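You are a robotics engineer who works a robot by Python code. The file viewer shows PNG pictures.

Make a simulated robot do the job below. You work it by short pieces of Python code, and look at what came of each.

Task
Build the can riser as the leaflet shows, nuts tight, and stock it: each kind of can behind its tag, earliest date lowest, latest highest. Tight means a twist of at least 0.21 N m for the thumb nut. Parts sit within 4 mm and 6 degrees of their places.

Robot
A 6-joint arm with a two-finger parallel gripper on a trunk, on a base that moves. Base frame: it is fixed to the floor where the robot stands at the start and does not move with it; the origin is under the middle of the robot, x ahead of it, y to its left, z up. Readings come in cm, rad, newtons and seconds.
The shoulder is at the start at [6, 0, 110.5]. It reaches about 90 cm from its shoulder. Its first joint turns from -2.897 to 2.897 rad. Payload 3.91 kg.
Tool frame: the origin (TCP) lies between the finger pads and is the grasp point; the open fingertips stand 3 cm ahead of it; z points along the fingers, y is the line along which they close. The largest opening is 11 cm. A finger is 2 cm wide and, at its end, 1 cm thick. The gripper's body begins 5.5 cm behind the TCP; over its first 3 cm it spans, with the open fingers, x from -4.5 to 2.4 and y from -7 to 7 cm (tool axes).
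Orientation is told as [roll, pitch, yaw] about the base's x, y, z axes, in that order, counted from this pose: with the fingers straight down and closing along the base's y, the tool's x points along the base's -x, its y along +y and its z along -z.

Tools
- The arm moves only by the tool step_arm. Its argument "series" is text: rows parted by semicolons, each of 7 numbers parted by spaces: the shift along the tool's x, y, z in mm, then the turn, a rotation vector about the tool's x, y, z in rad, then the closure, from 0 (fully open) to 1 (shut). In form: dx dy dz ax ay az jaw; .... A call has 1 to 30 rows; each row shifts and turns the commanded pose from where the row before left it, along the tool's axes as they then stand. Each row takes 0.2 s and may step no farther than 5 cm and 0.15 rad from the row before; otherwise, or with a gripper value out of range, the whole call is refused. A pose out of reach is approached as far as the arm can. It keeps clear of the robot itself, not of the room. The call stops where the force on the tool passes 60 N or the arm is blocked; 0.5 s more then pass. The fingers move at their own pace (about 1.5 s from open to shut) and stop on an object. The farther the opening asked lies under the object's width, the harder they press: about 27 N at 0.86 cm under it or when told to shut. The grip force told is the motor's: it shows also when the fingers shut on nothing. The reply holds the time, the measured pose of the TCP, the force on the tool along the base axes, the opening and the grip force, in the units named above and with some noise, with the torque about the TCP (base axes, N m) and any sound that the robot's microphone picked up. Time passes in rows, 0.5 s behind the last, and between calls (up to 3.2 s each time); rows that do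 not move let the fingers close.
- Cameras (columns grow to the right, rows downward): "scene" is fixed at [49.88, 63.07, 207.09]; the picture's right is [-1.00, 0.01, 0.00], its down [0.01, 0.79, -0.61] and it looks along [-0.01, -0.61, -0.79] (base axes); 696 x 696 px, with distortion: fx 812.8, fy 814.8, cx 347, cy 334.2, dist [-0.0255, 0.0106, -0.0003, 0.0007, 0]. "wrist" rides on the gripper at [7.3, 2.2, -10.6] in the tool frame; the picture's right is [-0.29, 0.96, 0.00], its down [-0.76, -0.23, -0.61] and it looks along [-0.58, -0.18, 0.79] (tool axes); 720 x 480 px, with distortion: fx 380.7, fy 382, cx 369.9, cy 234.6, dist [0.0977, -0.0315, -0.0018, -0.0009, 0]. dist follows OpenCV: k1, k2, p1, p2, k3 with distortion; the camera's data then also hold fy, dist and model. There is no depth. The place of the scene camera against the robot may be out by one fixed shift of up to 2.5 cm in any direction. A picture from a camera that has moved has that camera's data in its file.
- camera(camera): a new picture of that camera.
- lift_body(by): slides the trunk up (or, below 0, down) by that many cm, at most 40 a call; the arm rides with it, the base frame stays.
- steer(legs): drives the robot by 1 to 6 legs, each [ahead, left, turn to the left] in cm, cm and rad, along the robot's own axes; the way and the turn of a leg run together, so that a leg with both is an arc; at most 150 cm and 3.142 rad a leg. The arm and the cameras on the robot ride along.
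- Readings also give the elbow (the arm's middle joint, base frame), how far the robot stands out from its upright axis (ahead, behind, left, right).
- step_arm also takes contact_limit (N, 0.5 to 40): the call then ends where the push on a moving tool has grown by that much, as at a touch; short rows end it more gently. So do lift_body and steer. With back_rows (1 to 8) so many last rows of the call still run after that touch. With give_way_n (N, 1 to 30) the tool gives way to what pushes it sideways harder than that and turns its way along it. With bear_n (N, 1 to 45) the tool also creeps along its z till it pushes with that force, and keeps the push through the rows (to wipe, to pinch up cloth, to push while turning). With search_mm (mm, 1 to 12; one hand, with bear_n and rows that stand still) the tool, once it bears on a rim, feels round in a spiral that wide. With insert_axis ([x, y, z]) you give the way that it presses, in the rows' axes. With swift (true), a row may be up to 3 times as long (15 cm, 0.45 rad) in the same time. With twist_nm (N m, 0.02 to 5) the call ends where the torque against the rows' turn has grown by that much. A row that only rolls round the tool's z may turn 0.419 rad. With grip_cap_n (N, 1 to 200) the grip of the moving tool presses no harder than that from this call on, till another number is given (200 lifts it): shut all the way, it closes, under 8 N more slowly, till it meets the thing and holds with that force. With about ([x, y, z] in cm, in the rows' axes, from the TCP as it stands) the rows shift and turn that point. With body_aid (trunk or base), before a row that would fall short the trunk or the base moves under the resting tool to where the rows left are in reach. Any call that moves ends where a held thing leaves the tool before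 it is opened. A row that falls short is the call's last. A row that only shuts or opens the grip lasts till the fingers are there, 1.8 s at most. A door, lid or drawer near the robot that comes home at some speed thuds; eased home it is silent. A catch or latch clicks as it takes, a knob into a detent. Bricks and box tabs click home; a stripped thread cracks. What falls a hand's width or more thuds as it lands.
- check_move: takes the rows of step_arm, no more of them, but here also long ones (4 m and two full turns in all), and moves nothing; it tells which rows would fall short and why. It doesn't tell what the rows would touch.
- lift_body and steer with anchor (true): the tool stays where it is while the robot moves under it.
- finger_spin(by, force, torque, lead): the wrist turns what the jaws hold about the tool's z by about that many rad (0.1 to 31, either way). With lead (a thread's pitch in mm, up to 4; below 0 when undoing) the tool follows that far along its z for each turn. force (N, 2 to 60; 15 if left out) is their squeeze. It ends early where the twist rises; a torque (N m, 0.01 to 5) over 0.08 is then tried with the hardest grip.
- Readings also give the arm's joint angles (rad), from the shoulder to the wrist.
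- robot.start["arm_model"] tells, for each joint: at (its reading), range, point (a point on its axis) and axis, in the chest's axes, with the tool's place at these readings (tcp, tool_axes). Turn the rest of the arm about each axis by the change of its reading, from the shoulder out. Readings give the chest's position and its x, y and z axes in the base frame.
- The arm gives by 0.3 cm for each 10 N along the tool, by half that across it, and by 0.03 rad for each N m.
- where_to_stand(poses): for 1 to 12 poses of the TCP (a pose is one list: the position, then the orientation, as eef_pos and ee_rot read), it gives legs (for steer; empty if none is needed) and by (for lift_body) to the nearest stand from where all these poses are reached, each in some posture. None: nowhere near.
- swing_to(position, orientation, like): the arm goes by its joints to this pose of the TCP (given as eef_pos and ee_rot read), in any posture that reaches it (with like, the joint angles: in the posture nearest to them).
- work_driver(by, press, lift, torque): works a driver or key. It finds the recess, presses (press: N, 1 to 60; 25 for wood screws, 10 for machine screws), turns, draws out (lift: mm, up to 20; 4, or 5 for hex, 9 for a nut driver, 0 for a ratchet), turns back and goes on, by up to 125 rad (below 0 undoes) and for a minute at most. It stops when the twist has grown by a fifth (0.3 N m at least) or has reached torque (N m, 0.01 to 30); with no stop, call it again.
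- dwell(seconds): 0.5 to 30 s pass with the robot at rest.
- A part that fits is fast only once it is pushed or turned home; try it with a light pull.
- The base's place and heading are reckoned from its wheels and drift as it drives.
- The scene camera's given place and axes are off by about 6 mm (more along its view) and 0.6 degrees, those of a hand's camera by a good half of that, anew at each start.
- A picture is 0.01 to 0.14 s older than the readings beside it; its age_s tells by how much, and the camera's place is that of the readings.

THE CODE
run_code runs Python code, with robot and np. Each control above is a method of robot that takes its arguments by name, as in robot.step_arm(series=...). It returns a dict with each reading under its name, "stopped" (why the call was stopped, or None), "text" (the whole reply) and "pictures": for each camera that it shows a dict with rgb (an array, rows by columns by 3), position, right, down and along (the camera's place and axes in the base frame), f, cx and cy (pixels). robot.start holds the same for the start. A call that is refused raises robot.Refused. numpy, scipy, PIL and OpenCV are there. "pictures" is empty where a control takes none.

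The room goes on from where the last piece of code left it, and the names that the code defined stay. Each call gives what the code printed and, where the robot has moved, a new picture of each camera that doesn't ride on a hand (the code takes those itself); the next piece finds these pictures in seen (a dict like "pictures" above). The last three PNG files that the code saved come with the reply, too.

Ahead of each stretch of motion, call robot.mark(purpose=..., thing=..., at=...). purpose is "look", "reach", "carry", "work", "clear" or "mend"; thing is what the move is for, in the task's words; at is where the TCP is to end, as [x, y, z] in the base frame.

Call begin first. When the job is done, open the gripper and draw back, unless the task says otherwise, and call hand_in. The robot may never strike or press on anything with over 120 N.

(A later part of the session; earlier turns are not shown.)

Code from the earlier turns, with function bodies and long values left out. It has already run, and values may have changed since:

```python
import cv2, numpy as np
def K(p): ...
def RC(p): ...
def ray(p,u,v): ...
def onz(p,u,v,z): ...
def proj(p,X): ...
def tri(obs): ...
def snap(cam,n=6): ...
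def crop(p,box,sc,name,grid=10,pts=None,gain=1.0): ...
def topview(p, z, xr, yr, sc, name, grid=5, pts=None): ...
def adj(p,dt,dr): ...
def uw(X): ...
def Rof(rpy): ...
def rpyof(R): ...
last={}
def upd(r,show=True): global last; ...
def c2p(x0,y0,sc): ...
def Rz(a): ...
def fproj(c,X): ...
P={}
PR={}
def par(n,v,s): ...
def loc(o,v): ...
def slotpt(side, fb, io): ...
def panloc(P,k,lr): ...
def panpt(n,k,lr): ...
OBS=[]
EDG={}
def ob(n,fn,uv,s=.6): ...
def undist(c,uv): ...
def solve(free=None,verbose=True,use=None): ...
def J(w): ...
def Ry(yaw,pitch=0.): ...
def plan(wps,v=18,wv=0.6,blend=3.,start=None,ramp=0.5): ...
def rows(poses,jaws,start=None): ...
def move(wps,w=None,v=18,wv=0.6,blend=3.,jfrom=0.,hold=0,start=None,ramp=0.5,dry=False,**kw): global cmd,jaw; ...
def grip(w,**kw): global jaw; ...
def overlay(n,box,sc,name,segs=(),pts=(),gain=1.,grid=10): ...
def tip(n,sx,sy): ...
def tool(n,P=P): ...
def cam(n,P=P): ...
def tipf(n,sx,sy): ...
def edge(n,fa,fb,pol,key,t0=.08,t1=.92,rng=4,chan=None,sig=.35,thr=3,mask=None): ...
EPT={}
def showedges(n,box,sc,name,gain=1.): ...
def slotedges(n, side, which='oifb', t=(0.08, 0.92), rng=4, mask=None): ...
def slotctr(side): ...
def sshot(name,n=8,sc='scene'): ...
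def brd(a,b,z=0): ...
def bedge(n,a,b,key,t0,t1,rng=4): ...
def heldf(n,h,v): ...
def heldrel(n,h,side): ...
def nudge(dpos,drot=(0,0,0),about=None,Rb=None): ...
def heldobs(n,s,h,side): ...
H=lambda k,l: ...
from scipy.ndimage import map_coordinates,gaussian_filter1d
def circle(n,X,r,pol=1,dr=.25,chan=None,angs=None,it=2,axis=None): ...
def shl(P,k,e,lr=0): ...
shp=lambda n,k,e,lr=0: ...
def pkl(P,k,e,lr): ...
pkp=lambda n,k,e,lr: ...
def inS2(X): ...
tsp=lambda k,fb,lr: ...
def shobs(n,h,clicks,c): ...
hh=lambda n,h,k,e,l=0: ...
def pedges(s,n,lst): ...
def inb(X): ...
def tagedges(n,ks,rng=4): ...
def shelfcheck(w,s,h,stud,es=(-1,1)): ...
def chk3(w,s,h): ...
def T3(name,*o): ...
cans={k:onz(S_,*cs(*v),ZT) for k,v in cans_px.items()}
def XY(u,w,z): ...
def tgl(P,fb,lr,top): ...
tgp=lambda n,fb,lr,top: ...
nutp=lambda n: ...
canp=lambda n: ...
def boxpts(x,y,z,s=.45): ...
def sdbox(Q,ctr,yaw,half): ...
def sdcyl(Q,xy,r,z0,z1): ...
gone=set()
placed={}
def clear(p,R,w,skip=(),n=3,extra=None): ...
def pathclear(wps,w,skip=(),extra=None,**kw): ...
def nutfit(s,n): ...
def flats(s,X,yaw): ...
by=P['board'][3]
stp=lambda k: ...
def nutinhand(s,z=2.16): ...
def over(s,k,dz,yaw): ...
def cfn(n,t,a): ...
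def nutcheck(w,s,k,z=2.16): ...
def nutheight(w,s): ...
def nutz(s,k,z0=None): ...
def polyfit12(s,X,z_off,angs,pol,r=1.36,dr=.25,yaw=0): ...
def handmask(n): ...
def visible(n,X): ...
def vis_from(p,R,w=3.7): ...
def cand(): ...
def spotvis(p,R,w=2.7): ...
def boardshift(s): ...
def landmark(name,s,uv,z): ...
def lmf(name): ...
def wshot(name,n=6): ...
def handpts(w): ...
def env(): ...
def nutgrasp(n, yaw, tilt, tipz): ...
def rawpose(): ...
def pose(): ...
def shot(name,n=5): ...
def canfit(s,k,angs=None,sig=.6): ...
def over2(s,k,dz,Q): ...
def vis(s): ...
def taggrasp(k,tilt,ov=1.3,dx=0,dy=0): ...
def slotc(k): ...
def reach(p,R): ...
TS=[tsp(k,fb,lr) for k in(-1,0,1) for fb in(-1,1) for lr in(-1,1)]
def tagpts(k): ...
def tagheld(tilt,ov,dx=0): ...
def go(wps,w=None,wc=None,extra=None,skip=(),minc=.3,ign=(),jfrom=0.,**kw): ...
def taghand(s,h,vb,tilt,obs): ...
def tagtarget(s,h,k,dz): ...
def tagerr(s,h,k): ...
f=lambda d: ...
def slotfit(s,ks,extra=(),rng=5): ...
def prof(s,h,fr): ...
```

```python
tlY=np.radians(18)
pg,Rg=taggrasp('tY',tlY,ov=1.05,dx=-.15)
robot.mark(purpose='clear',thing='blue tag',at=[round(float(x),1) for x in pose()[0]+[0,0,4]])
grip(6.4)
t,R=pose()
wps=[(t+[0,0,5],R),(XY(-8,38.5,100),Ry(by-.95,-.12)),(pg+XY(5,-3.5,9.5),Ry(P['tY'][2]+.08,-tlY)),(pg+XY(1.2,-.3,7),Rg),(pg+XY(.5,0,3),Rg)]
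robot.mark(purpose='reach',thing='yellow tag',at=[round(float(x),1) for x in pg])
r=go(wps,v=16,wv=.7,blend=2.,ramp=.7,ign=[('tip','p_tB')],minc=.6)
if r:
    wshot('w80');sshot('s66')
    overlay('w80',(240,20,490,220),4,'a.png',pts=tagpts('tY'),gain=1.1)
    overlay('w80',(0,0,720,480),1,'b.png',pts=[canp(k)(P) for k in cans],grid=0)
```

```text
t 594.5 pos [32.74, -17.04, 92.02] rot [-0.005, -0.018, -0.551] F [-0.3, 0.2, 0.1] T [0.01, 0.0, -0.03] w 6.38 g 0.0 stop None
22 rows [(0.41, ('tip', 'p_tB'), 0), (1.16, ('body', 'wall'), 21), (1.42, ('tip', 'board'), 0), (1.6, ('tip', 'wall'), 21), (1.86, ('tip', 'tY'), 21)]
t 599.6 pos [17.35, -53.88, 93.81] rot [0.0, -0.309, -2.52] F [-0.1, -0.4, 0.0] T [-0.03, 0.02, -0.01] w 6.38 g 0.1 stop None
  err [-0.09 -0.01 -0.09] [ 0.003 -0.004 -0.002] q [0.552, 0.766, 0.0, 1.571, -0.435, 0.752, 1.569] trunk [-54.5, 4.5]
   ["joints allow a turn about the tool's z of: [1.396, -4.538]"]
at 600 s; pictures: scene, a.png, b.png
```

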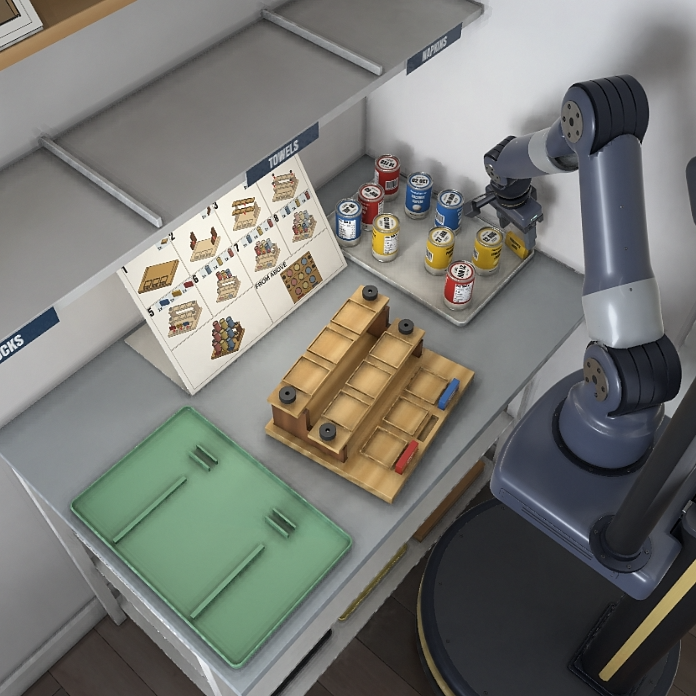

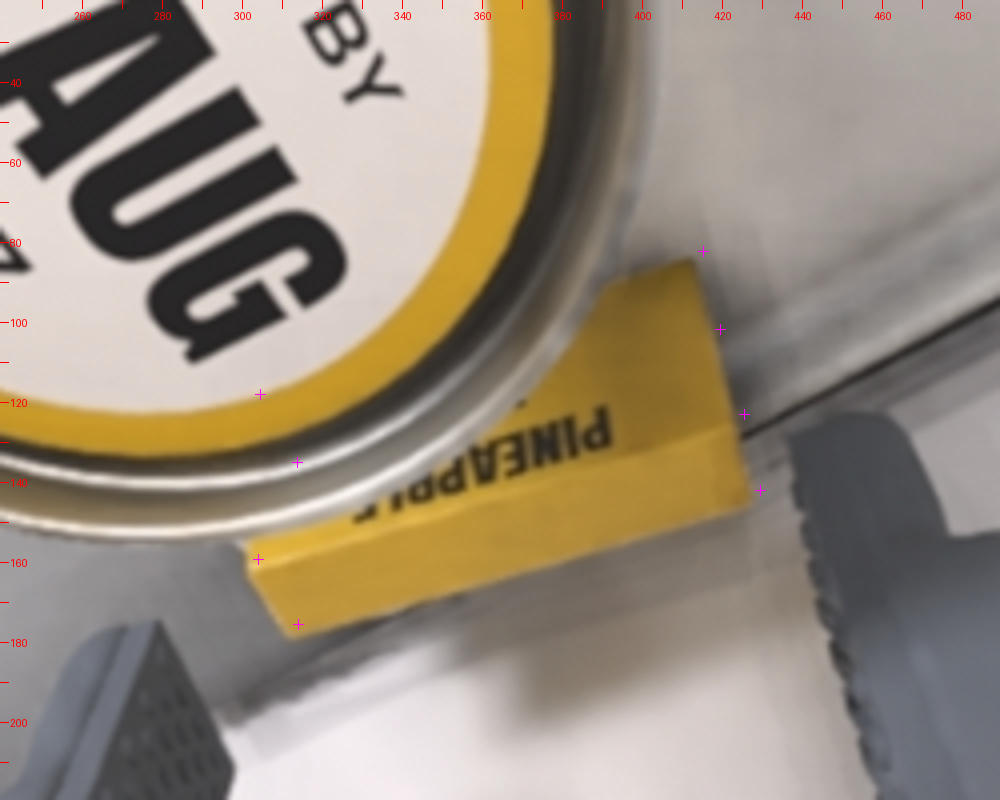

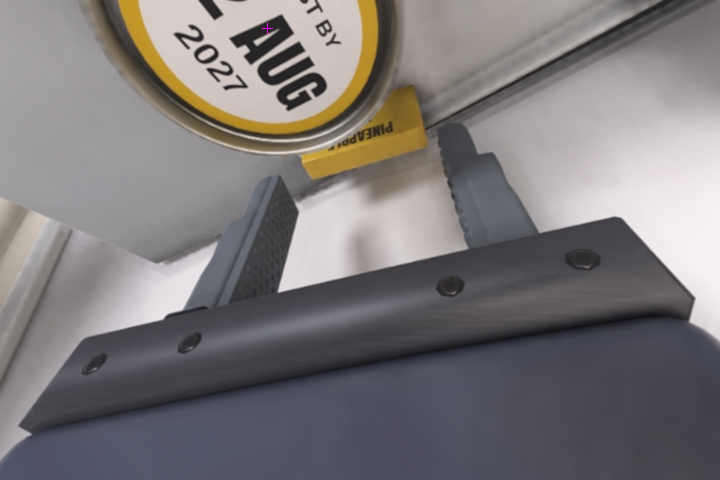

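```python
A=c2p(240,20,4);s='w80'
for a,uv in (((-1,-1,1),(248,572)),((1,-1,1),(290,639)),((1,1,1),(752,503)),((-1,1,1),(737,425)),((-1,1,0),(694,257))):
    ob(s,tgp('tY',*a),A(*uv),.6)
PR['tY']=(P['tY'].copy(),np.array([.05,.05,.02]))
solve(free=['n_w80','tY'],use=[s])
pg,Rg=taggrasp('tY',tlY,ov=1.05,dx=-.15);t,R=tool(s);print(R.T@(pg-t))
tg=pg-P['n_w80'][:3]
move([(tg+XY(.15,0,1.7),Rg),(tg,Rg)],v=2.5,contact_limit=2.5,ramp=.2,blend=.6)
if last['stopped'] is None: grip(0)
wshot('w81')
crop(cam('w81'),(0,0,720,480),1,'a.png',grid=0)
```

```text
tY [16.1358, -54.8233, -2.5081] +- [0.047 0.048 0.006]
n_w80 [0.0284, -0.0998, -0.1859, -0.0003, 0.0, -0.0] +- [0.06  0.053 0.054 0.002 0.002 0.002]
{'w80': 0.35}
[0.479 0.047 2.71 ]
t 601.4 pos [17.05, -54.11, 91.06] rot [-0.001, -0.308, -2.511] F [0.6, 0.1, -0.4] T [0.03, 0.01, 0.03] w 6.38 g 0.0 stop None
  err [-0.03  0.02 -0.02] [ 0.004 -0.004 -0.   ] q [0.559, 0.827, 0.0, 1.571, -0.466, 0.693, 1.593] trunk [-54.5, 4.5]
   ["joints allow a turn about the tool's z of: [1.396, -4.538]"]
t 602.4 pos [17.1, -54.06, 91.1] rot [0.004, -0.315, -2.512] F [0.0, -0.6, 1.4] T [0.01, 0.05, -0.01] w 5.5 g 27.3 stop None
at 602 s; pictures: scene, a.png
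```

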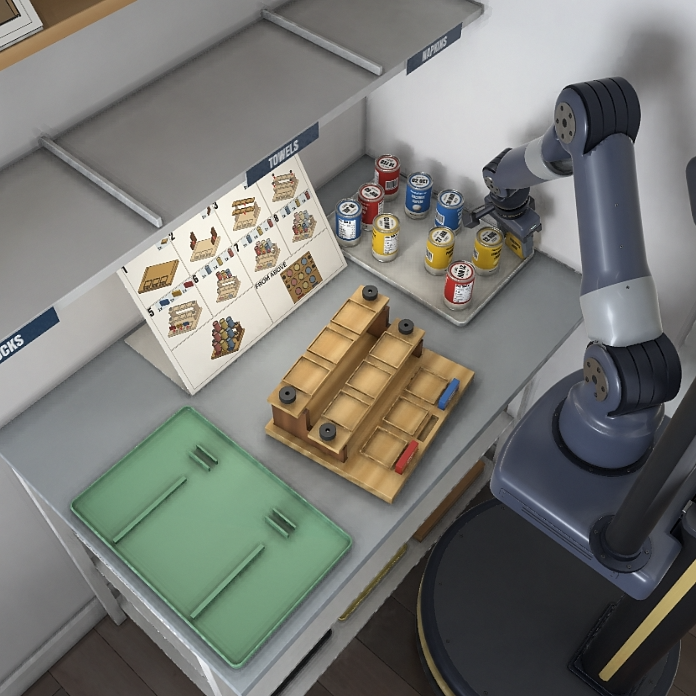

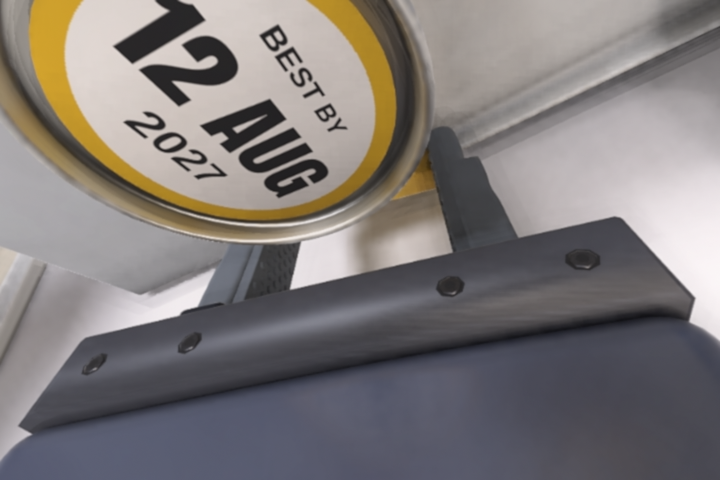

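```python
gone.add('tY')
TH,vb=tagheld(tlY,1.05,-.15)
Q=Ry(by,-tlY);hov=slotc(0)+[-.3,.05,2.2]-Q@vb
t,R=pose()
wps=[(t+XY(.3,0,3),R),(t+XY(1.5,-1.2,7.5),R),(t+XY(6,-6,9.5),Ry(P['tY'][2]+.15,-tlY)),(XY(-2,35,99.5),Ry(by-.6,-tlY)),(hov+[0,0,3]+XY(-1.5,0,0),Q),(hov,Q)]
robot.mark(purpose='carry',thing='yellow tag',at=[round(float(x),1) for x in hov])
r=go(wps,extra=TH,v=18,wv=.7,blend=2.5,ramp=.6,ign=[('held','rimF'),('held','rimR')])
if r:
    wshot('w82');sshot('s67')
    overlay('w82',(270,50,460,230),6,'a.png',gain=1.)
    overlay('w82',(0,0,720,300),2,'b.png',gain=1.,pts=[f(P) for f in TS],grid=20)
```

```text
22 rows [(0.12, ('held', 'rimF'), 0), (0.46, ('held', 'rimR'), 0), (0.88, ('body', 'wall'), 0), (1.04, ('tip', 'rimF'), 0), (1.53, ('held', 'p_tB'), 20)]
t 607.8 pos [35.46, -10.31, 94.94] rot [0.003, -0.309, -0.557] F [0.2, -0.7, -0.6] T [0.01, 0.03, 0.0] w 5.5 g 27.3 stop None
  err [-0.09 -0.07  0.08] [ 0.005  0.003 -0.001] q [-0.712, 0.339, 0.0, 2.346, -0.696, 0.248, 1.215] trunk [-54.5, 4.5]
   ["joints allow a turn about the tool's z of: [1.745, -4.189]"]
at 608 s; pictures: scene, a.png, b.png
```

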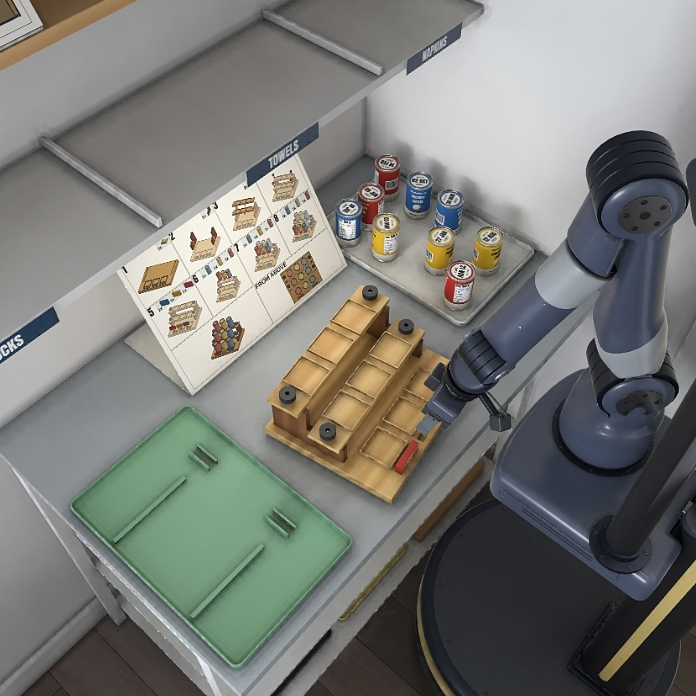

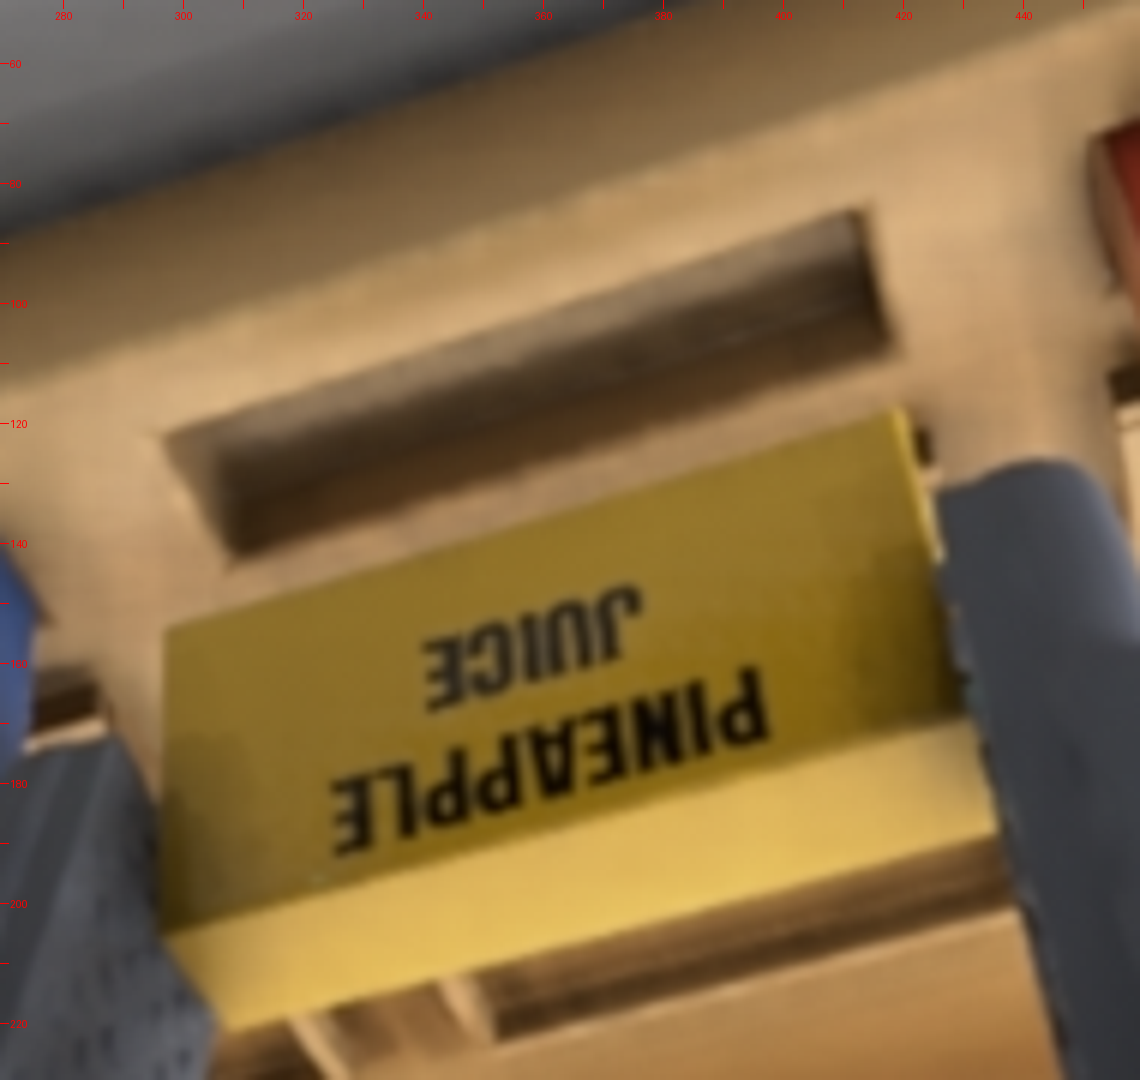

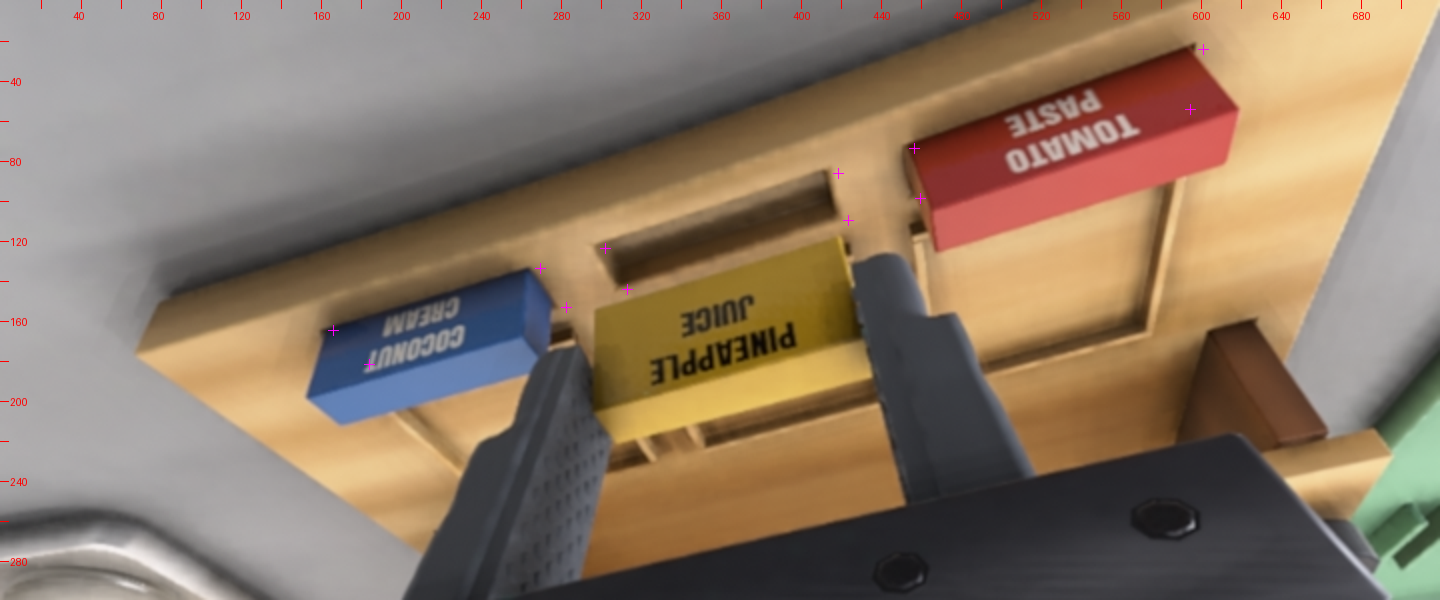

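```python
A=c2p(270,50,6);s='w82'
for a,uv in (((0,-1,-1),A(160,438)),((0,1,-1),A(229,570)),((0,-1,1),A(868,205)),((0,1,1),A(899,352))): ob(s,tsp(*a),uv,.8)
solve(free=['n_w82'],use=[s]);slotfit(s,(0,),rng=3)
taghand(s,'htY',vb,tlY,[((-1,-1,0),A(164,632)),((-1,1,0),A(903,404)),((-1,-1,1),A(162,942)),((1,-1,1),A(225,1037))])
PR['htY'][1][4]=.015
def tagedge(s,fn,a,b,key,pol_in,chan=None,t=(.1,.9),rng=3,inner=(0,0,.5)):
    # pol_in +1: the tag is the brighter side in this channel
    c=cam(s);fa,fb=fn(*a),fn(*b);mid=(fa(P)+fb(P))/2;cc=fn(*inner)(P)
    u=fproj(c,np.array([mid,mid+(fb(P)-fa(P))*.01,cc]));d=u[1]-u[0];pol=pol_in*np.sign(np.array([-d[1],d[0]])@(u[2]-u[0]))
    return edge(s,fa,fb,pol,key,*t,rng=rng,chan=chan)
hf=lambda *a:heldf('w82','htY',lambda P:tgl(P,*a))
solve(free=['htY'],use=[s],verbose=False)
for it in range(2):
    print(tagedge(s,hf,(-1,-1,0),(-1,1,0),'hb',-1,chan=[0,0,1]),tagedge(s,hf,(1,-1,1),(1,1,1),'ht',1,chan=[0,1,0],t=(.2,.9)),
      tagedge(s,hf,(-1,-1,0),(-1,-1,1),'hl',-1,chan=[0,0,1],t=(.08,.45)),tagedge(s,hf,(-1,-1,1),(-1,1,1),'hm',-1,chan=[0,1,0],inner=(-1,0,.5),t=(.1,.85)))
    solve(free=['htY'],use=[s])
par('qR',[0,0,-.62,0],[.1,.08,.1,.02]);par('qB',[0,0,-.62,0],[.1,.08,.1,.02])
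def ptg(n,k): return lambda *a:(lambda P:loc(P['board'],np.array([P['tag'][0],k*P['pock'][0],0])+P[n][:3]+Rz(P[n][3])@tgl(P,*a)))
fR,fB=ptg('qR',1),ptg('qB',-1)
RB=[-1,0,1];RG=[1,-1,0]
def nbedges(s,rng=3):
    r=[]
    r.append(tagedge(s,fB,(1,-1,1),(1,1,1),'B1',1,RB,rng=rng,t=(.1,.7)));r.append(tagedge(s,fB,(-1,-1,1),(1,-1,1),'B2',1,RB,rng=rng,t=(.2,.8)))
    r.append(tagedge(s,fB,(-1,-1,.3),(-1,-1,1),'B3',1,RB,rng=rng,t=(.15,.85)));r.append(tagedge(s,fB,(1,1,.3),(1,1,1),'B4',1,RB,rng=rng,t=(.1,.5)))
    r.append(tagedge(s,fR,(1,-1,1),(1,1,1),'R1',1,RG,rng=rng,t=(.3,.9)));r.append(tagedge(s,fR,(-1,1,1),(1,1,1),'R2',1,RG,rng=rng,t=(.2,.8)))
    r.append(tagedge(s,fR,(-1,1,.3),(-1,1,1),'R3',1,RG,rng=rng,t=(.15,.85)))
    for k in(1,-1):
        fa,fb=tsp(k,-1,-1),tsp(k,-1,1);c=cam(s);mid=(fa(P)+fb(P))/2
        u=fproj(c,np.array([mid,mid+(fb(P)-fa(P))*.01,slotc(k)]));d=u[1]-u[0]
        r.append(edge(s,fa,fb,-np.sign(np.array([-d[1],d[0]])@(u[2]-u[0])),('tag',k,'f'),.1,.9,rng=rng,chan=[0,1,0]))
    return r
for it in range(3):
    print(nbedges(s,4 if it==0 else 2.5));solve(free=['qR','qB','n_w82'],use=[s],verbose=it==2)
print(tagerr(s,'htY',0))
crop(cam(s),(140,10,640,240),3,'a.png',pts=np.concatenate([v for k,v in EPT.items() if k[0]==s]),grid=20)
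```

```text
n_w82 [0.2872, 0.0467, -0.0734, 0.0005, -0.0005, -0.0004] +- [0.048 0.045 0.079 0.002 0.002 0.002]
{'w82': 0.63}
{'w82': 0.66, 'w82e': 0.59}
{'w82': 0.66, 'w82e': 0.58}
{'w82': 0.66, 'w82e': 0.58}
{'w82': 0.6, 'w82e': 0.58}
20 18 3 21
htY [0.4845, 0.0778, 4.5973, 0.0003, 0.3232, -0.0026] +- [0.023 0.022 0.055 0.005 0.006 0.005]
{'w82': 0.75, 'w82e': 0.45}
20 19 3 21
htY [0.4843, 0.0778, 4.5978, 0.0002, 0.3232, -0.0027] +- [0.023 0.022 0.055 0.005 0.006 0.005]
{'w82': 0.75, 'w82e': 0.45}
[12, 3, 4, 3, 18, 3, 5, 24, 17]
{'w82': 0.73, 'w82e': 0.4}
[12, 3, 4, 3, 18, 3, 5, 24, 17]
{'w82': 0.73, 'w82e': 0.4}
[12, 3, 4, 3, 18, 3, 5, 24, 17]
n_w82 [0.3002, 0.0571, -0.0749, 0.0008, -0.0004, -0.0017] +- [0.023 0.021 0.033 0.002 0.002 0.001]
qR [-0.0319, -0.0224, -0.5981, 0.0071] +- [0.059 0.043 0.066 0.007]
qB [0.0295, 0.0259, -0.6387, -0.0082] +- [0.045 0.036 0.047 0.007]
{'w82': 0.73, 'w82e': 0.4}
(array([-0.257,  0.076,  2.38 ]), array([0.003, 0.014, 0.   ]))
at 608 s; pictures: a.png
```

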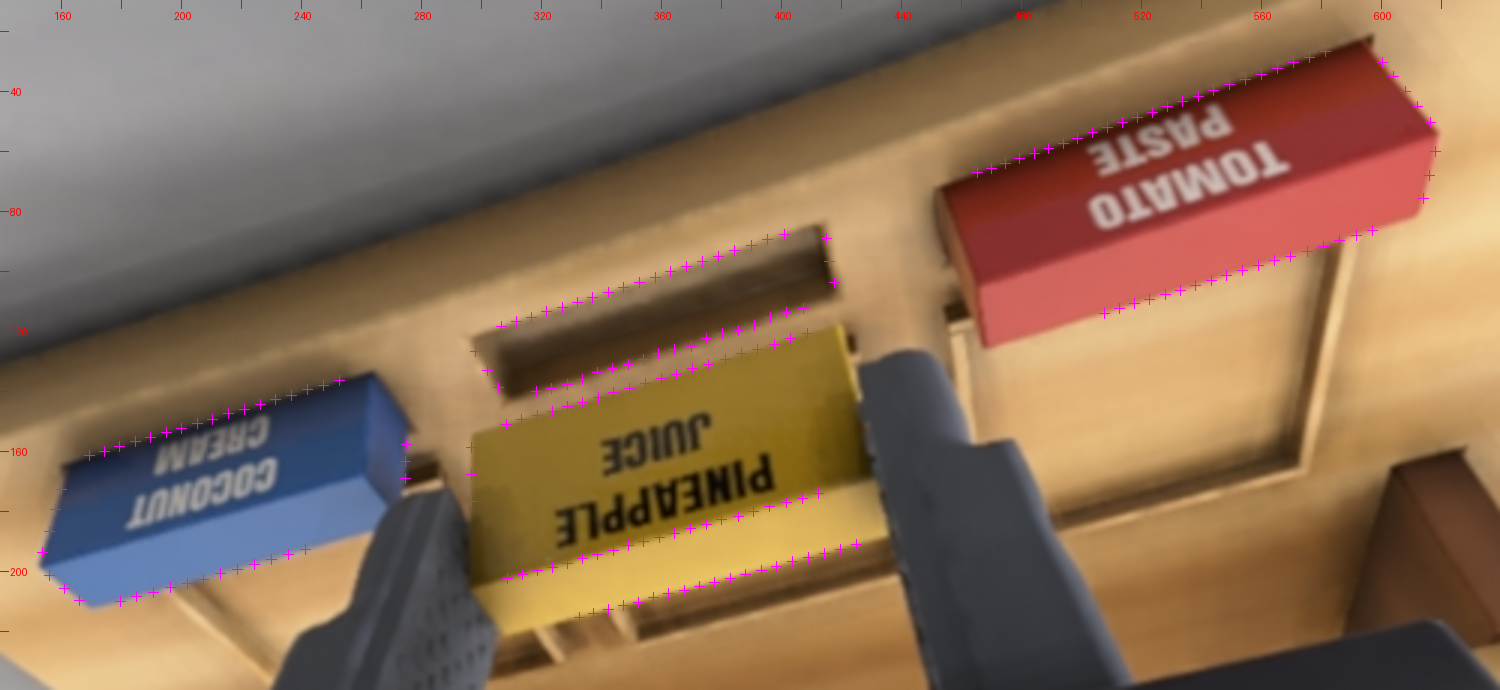

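```python
print(vb)
PR['htY'][0][1]=-.013;PR['htY'][1][1]=.012;PR['htY'][1][3]=.002;PR['htY'][1][5]=.003
solve(free=['htY'],use=['w82']);print(tagerr('w82','htY',0))
hp=[hf(*a)(P) for a in((-1,-1,0),(-1,1,0),(-1,-1,1),(1,-1,1),(-1,1,1),(1,1,1))]
overlay('w82',(285,140,325,230),10,'a.png',gain=1.2,pts=hp)
overlay('w82',(400,105,445,195),10,'b.png',gain=1.2,pts=hp)
```

```text
[0.414 0.    4.808]
htY [0.4324, 0.0242, 4.7224, 0.0004, 0.3316, -0.0016] +- [0.02  0.017 0.045 0.002 0.006 0.002]
{'w82': 0.6, 'w82e': 0.45}
(array([-0.169,  0.023,  2.277]), array([ 0.003,  0.023, -0.001]))
at 608 s; pictures: a.png, b.png
```

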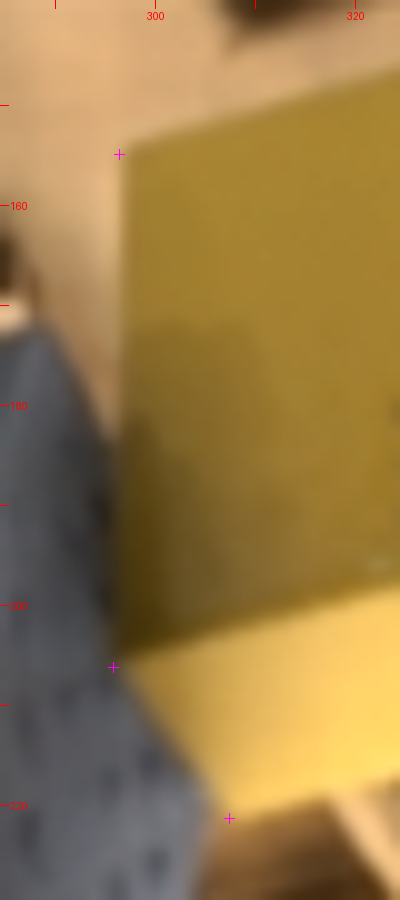

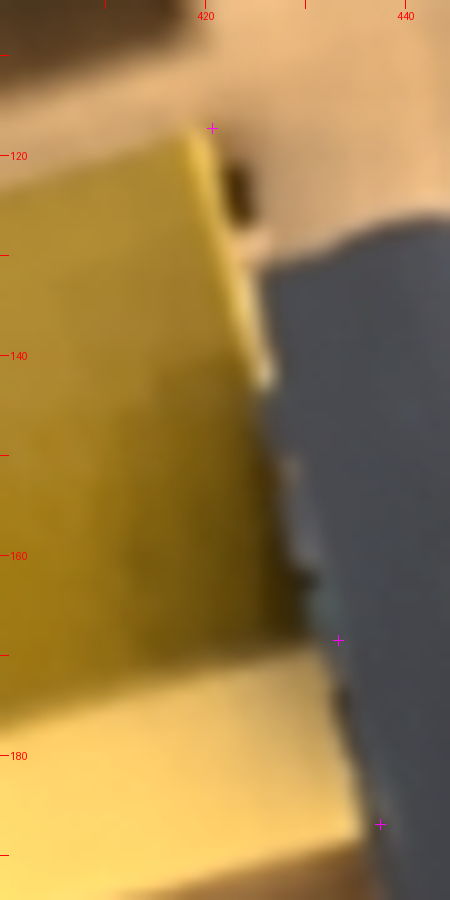

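```python
P['htY'][4]=.322
pp,QQ=tagtarget('w82','htY',0,.35)
print(clear(pp+P['n_w82'][:3]-[0,0,1],QQ,6.2,n=4))
move([(pp,QQ)],v=2.5,ramp=.4)
def nbfit(s,prev):
    P['n_'+s][:]=P['n_'+prev]
    for it in range(3):
        n_=nbedges(s,5 if it==0 else 2.5);solve(free=['n_'+s],use=[s],verbose=False)
    print(n_,P['n_'+s],tagerr(s,'htY',0))
wshot('w83');nbfit('w83','w82')
crop(cam('w83'),(110,30,660,270),2,'b.png',pts=np.concatenate([v for k,v in EPT.items() if k[0]=='w83']),grid=20)
overlay('w83',(270,90,450,230),6,'a.png',gain=1.2,pts=[f(P) for f in TS])
```

```text
[(0.33, 'tip', 'p_tB'), (0.39, 'tip', 'p_tR'), (0.76, 'tip', 'board'), (1.61, 'finger', 'p_tB')]
t 609.5 pos [35.47, -10.36, 92.91] rot [-0.001, -0.321, -0.558] F [0.1, -0.3, -0.6] T [0.0, 0.02, -0.01] w 5.5 g 27.5 stop None
  err [-0.08  0.01 -0.09] [-0.     0.001 -0.003] q [-0.717, 0.426, 0.0, 2.351, -1.086, 0.19, 1.616] trunk [-54.5, 4.5]
   ["joints allow a turn about the tool's z of: [1.396, -4.712]"]
{'w83e': 0.52}
{'w83e': 0.56}
{'w83e': 0.57}
[13, 3, 5, 0, 0, 2, 0, 2, 18] [ 0.304  0.034  0.045 -0.003  0.001  0.019] (array([-0.062, -0.048,  0.38 ]), array([-0.005,  0.001,  0.017]))
at 609 s; pictures: scene, b.png, a.png
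```

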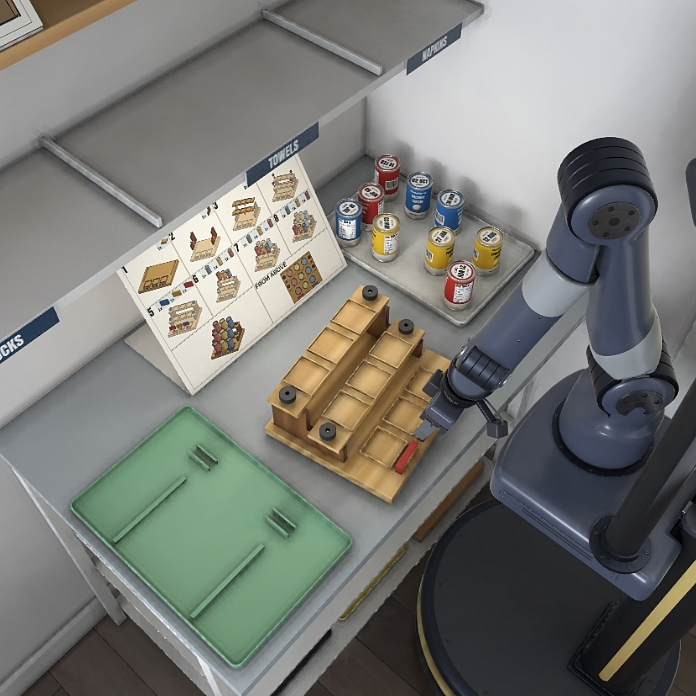

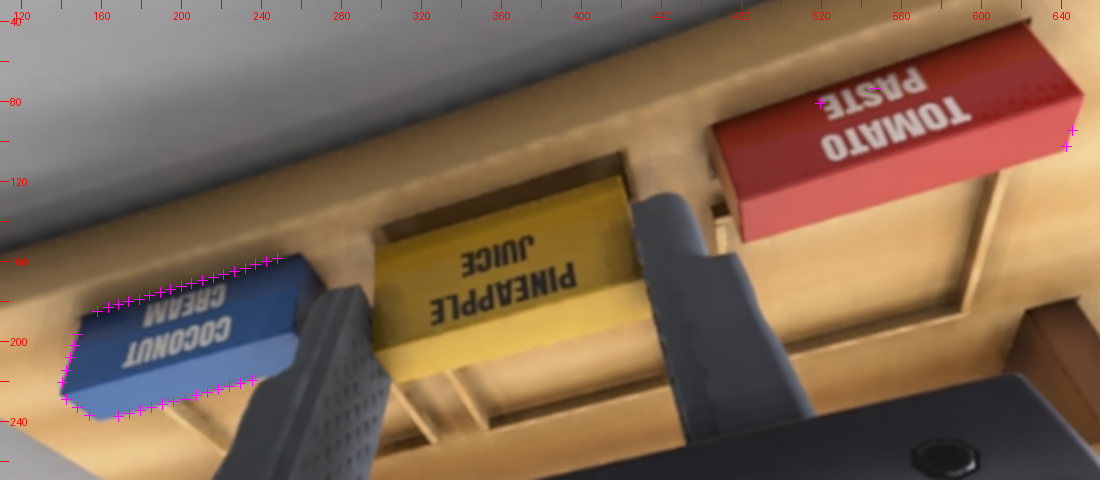

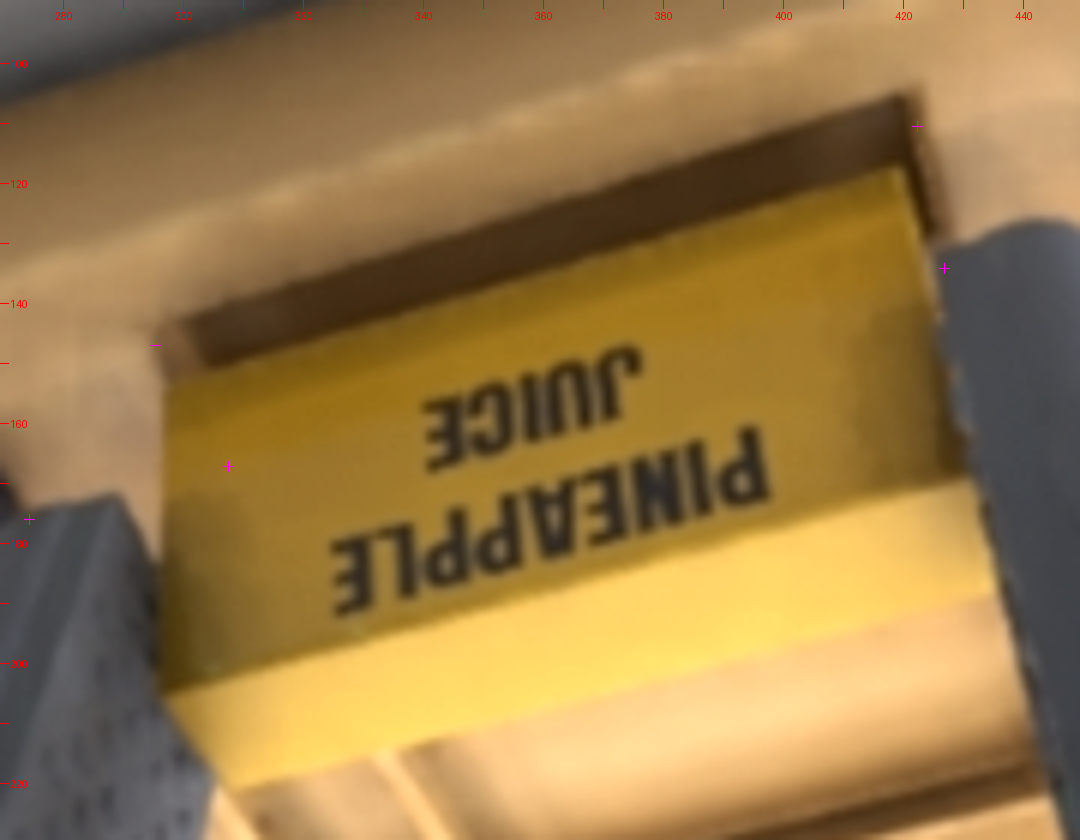

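```python
s='w83';A=c2p(270,90,6);B=c2p(110,30,2)
for k in [k for k in EDG if k[0]==s]: EDG.pop(k)
ob(s,fR(-1,1,1),B(1083,94),1.);ob(s,fR(1,-1,1),B(742,241),1.);ob(s,fB(-1,-1,1),B(61,394),1.)
ob(s,tsp(0,-1,-1),A(150,332),.8);ob(s,tsp(0,-1,1),A(917,87),.8)
P['n_w83'][:]=P['n_w82'];solve(free=['n_w83'],use=[s])
def midfront(s,rng=2.5):
    fa,fb=tsp(0,-1,-1),tsp(0,-1,1);c=cam(s);mid=(fa(P)+fb(P))/2
    u=fproj(c,np.array([mid,mid+(fb(P)-fa(P))*.01,slotc(0)]));d=u[1]-u[0]
    return edge(s,fa,fb,-np.sign(np.array([-d[1],d[0]])@(u[2]-u[0])),('tag',0,'f'),.1,.9,rng=rng,chan=[0,1,0])
for it in range(2):
    print(nbedges(s,2.5),midfront(s));solve(free=['n_w83'],use=[s])
print(tagerr(s,'htY',0))
```

```text
n_w83 [0.4357, -0.1031, 0.1127, 0.0013, -0.001, -0.0009] +- [0.027 0.021 0.032 0.002 0.002 0.002]
{'w83': 0.61}
[13, 3, 5, 0, 20, 3, 6, 24, 18] 21
n_w83 [0.4582, -0.1088, 0.0466, 0.0016, -0.0014, -0.0004] +- [0.014 0.013 0.007 0.002 0.002 0.001]
{'w83': 0.99, 'w83e': 0.48}
[13, 3, 5, 0, 20, 3, 6, 24, 18] 21
n_w83 [0.4582, -0.1089, 0.0463, 0.0017, -0.0014, -0.0004] +- [0.014 0.013 0.007 0.002 0.002 0.001]
{'w83': 0.99, 'w83e': 0.48}
(array([ 0.144, -0.085,  0.381]), array([ 0.001,  0.001, -0.002]))
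at 609 s; pictures: none, as the robot has not moved
```

```python
move([nudge([-.13,.085,-.2])],v=.7,ramp=.2)
def nbfit(s,prev):
    best=None
    for dx in (0,.15,-.15):
      for dy in (0,.15,-.15):
        P['n_'+s][:]=P['n_'+prev]+[dx,dy,0,0,0,0];n_=nbedges(s,3);sc=sum(n_)
        if best is None or sc>best[0]: best=(sc,P['n_'+s].copy())
    P['n_'+s][:]=best[1]
    for it in range(3):
        n_=nbedges(s,3 if it==0 else 2.5);midfront(s);solve(free=['n_'+s],use=[s],verbose=False)
    print(n_,P['n_'+s],tagerr(s,'htY',0));return tagerr(s,'htY',0)[0]
wshot('w84');e=nbfit('w84','w83')
overlay('w84',(270,90,450,230),6,'a.png',gain=1.2,pts=[f(P) for f in TS])
```

```text
t 610.3 pos [35.6, -10.33, 92.78] rot [0.001, -0.323, -0.557] F [0.0, -0.5, 3.2] T [0.01, -0.09, -0.01] w 5.5 g 27.2 stop None
  err [ 0.2  -0.11  0.07] [ 0.001 -0.003  0.002] q [-0.721, 0.431, 0.0, 2.356, -1.148, 0.187, 1.684] trunk [-54.5, 4.5]
   ["joints allow a turn about the tool's z of: [1.222, -4.712]"]
{'w84e': 0.48}
{'w84e': 0.48}
{'w84e': 0.48}
[13, 3, 5, 0, 20, 3, 6, 24, 18] [ 0.235 -0.055  0.033  0.001 -0.001 -0.001] (array([ 0.03 , -0.058,  0.24 ]), array([ 0.001, -0.001, -0.   ]))
at 610 s; pictures: scene, a.png
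```

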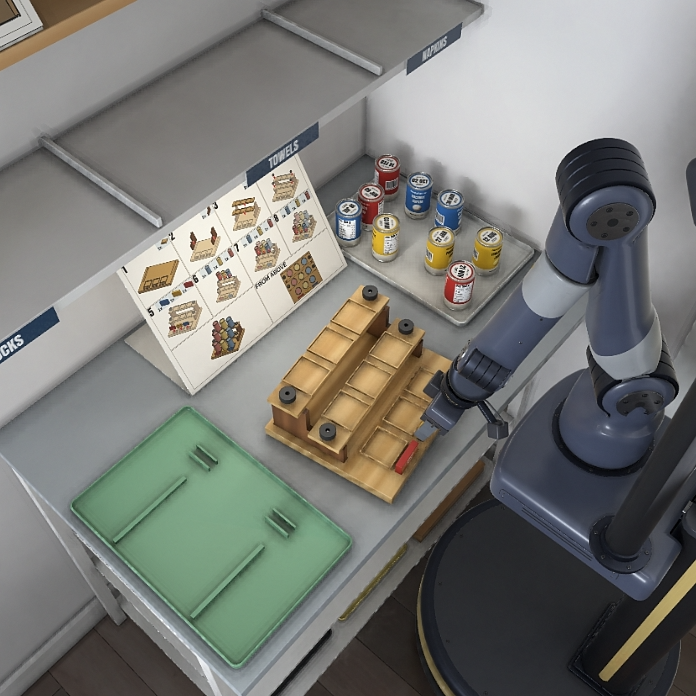

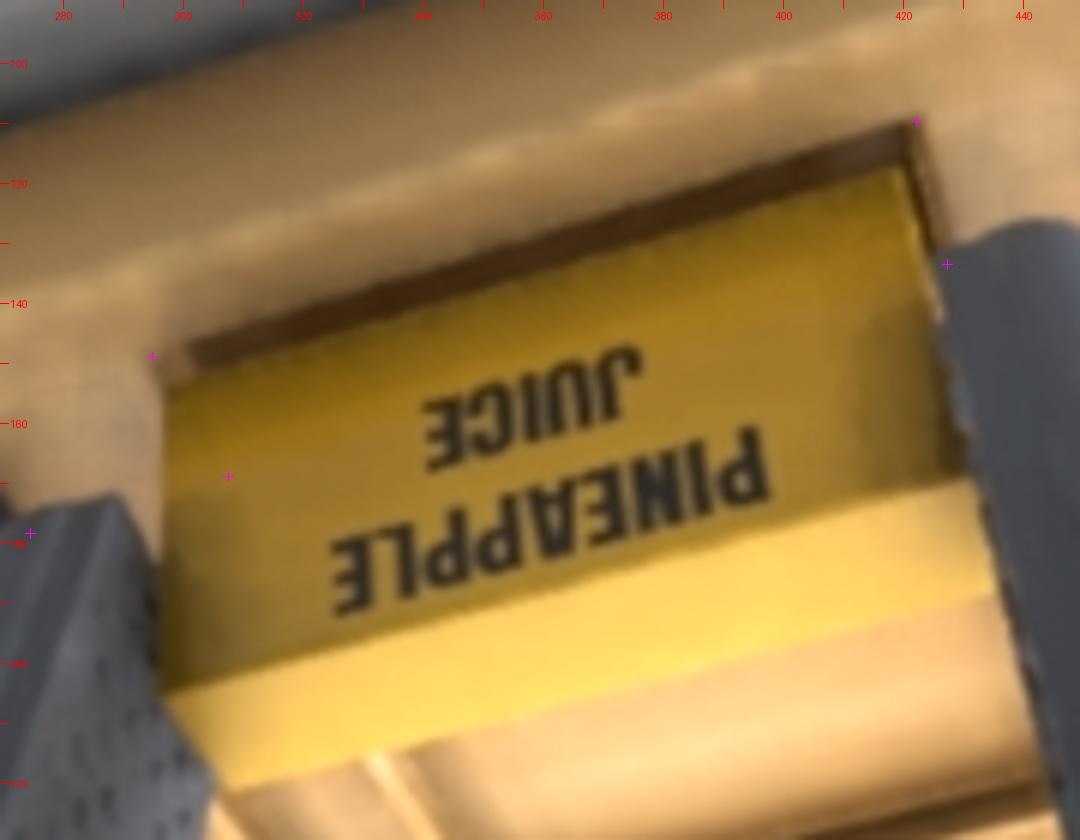

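```python
t,R=tool('w84');c=cam('w84');Xf=heldf('w84','htY',lambda P:tgl(P,-1,0,0))(P);d=Xf-c['position'];d/=np.linalg.norm(d)
P['htY'][:3]+=R.T@(d*(.26/-d[2]));print(P['htY'],tagerr('w84','htY',0))
e=tagerr('w84','htY',0)[0]
move([nudge([-.05,.03,.17]),nudge([-e[0]+.01,.125,.17])],v=.7,ramp=.2,blend=.05)
wshot('w85');e=nbfit('w85','w84')
overlay('w85',(270,90,450,230),6,'a.png',gain=1.2,pts=[f(P) for f in TS])
```

```text
[ 0.305 -0.03   5.039  0.     0.322 -0.002] (array([ 0.251, -0.112, -0.02 ]), array([ 0.001, -0.001, -0.   ]))
t 611.5 pos [35.44, -10.09, 92.95] rot [0.0, -0.32, -0.555] F [-0.1, 0.4, 0.5] T [-0.04, 0.01, 0.0] w 5.5 g 27.7 stop None
  err [-0.02  0.01  0.  ] [0.001 0.003 0.002] q [-0.735, 0.424, 0.0, 2.358, -1.105, 0.194, 1.651] trunk [-54.5, 4.5]
   ["joints allow a turn about the tool's z of: [1.222, -4.712]"]
{'w85e': 0.4}
{'w85e': 0.63}
{'w85e': 0.63}
[13, 3, 5, 0, 20, 3, 5, 24, 18] [ 0.257 -0.029 -0.076  0.003  0.    -0.001] (array([-0.033,  0.046,  0.034]), array([0.002, 0.004, 0.001]))
at 612 s; pictures: scene, a.png
```

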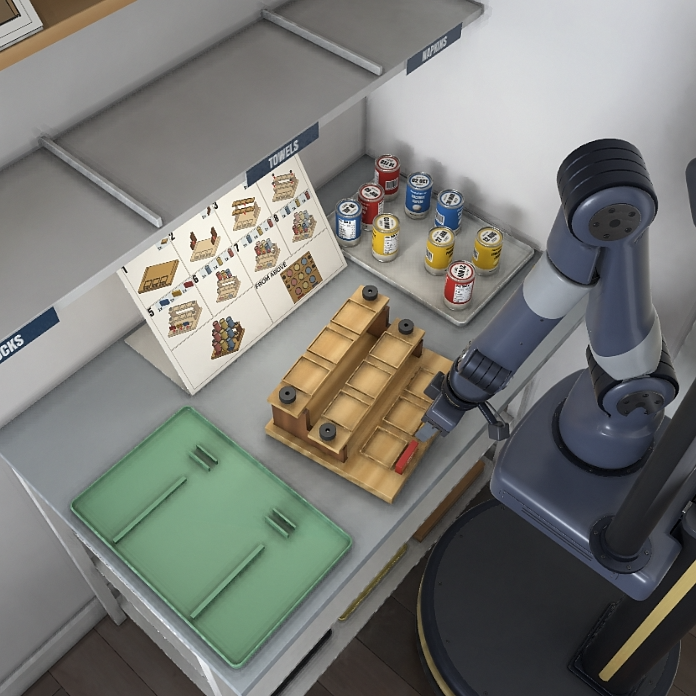

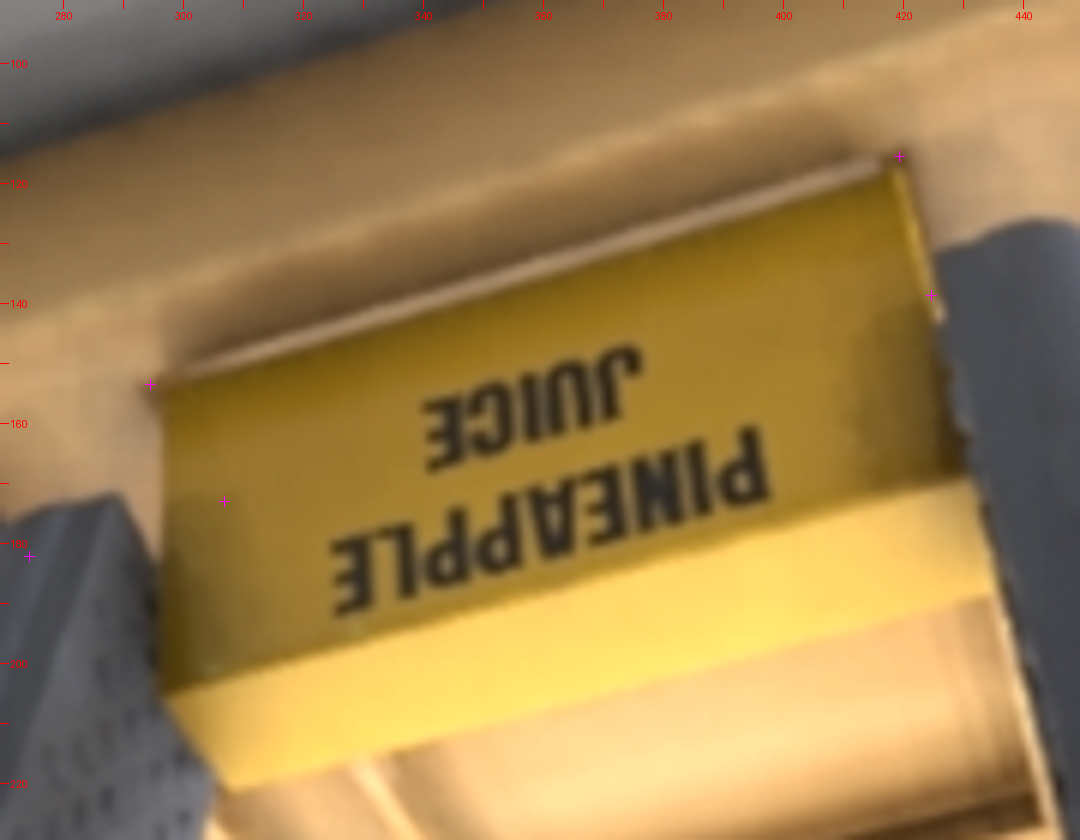

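```python
move([nudge([0,-.04,0]),nudge([0,-.05,-.15]),nudge([0,-.04,-.9])],v=.6,ramp=.2,blend=.02,contact_limit=6)
wshot('w86');e=nbfit('w86','w85')
overlay('w86',(270,90,450,230),6,'a.png',gain=1.2,pts=[f(P) for f in TS])
```

```text
t 613.0 pos [35.27, -10.1, 92.8] rot [-0.005, -0.324, -0.554] F [0.5, -0.2, 0.9] T [-0.03, 0.01, 0.01] w 5.5 g 27.3 stop stopped in row 5: the force on the tool changed by as much as was asked; the commanded pose now lies on the row's line, as far along as the tool got
  err [-0.15  0.02  0.75] [-0.006 -0.001 -0.001] q [-0.738, 0.429, 0.0, 2.361, -1.164, 0.195, 1.712] trunk [-54.5, 4.5]
   ["joints allow a turn about the tool's z of: [1.222, -4.712]", "stopped in row 5: the force on the tool changed by as much as was asked; the commanded pose now lies on the row's line, as far along as the tool got"]
{'w86e': 0.23}
{'w86e': 0.23}
{'w86e': 0.23}
[12, 3, 5, 0, 20, 3, 6, 24, 18] [ 0.341 -0.02   0.015  0.002 -0.    -0.001] (array([-0.08 , -0.026, -0.018]), array([-0.003, -0.001,  0.001]))
at 613 s; pictures: scene, a.png
```

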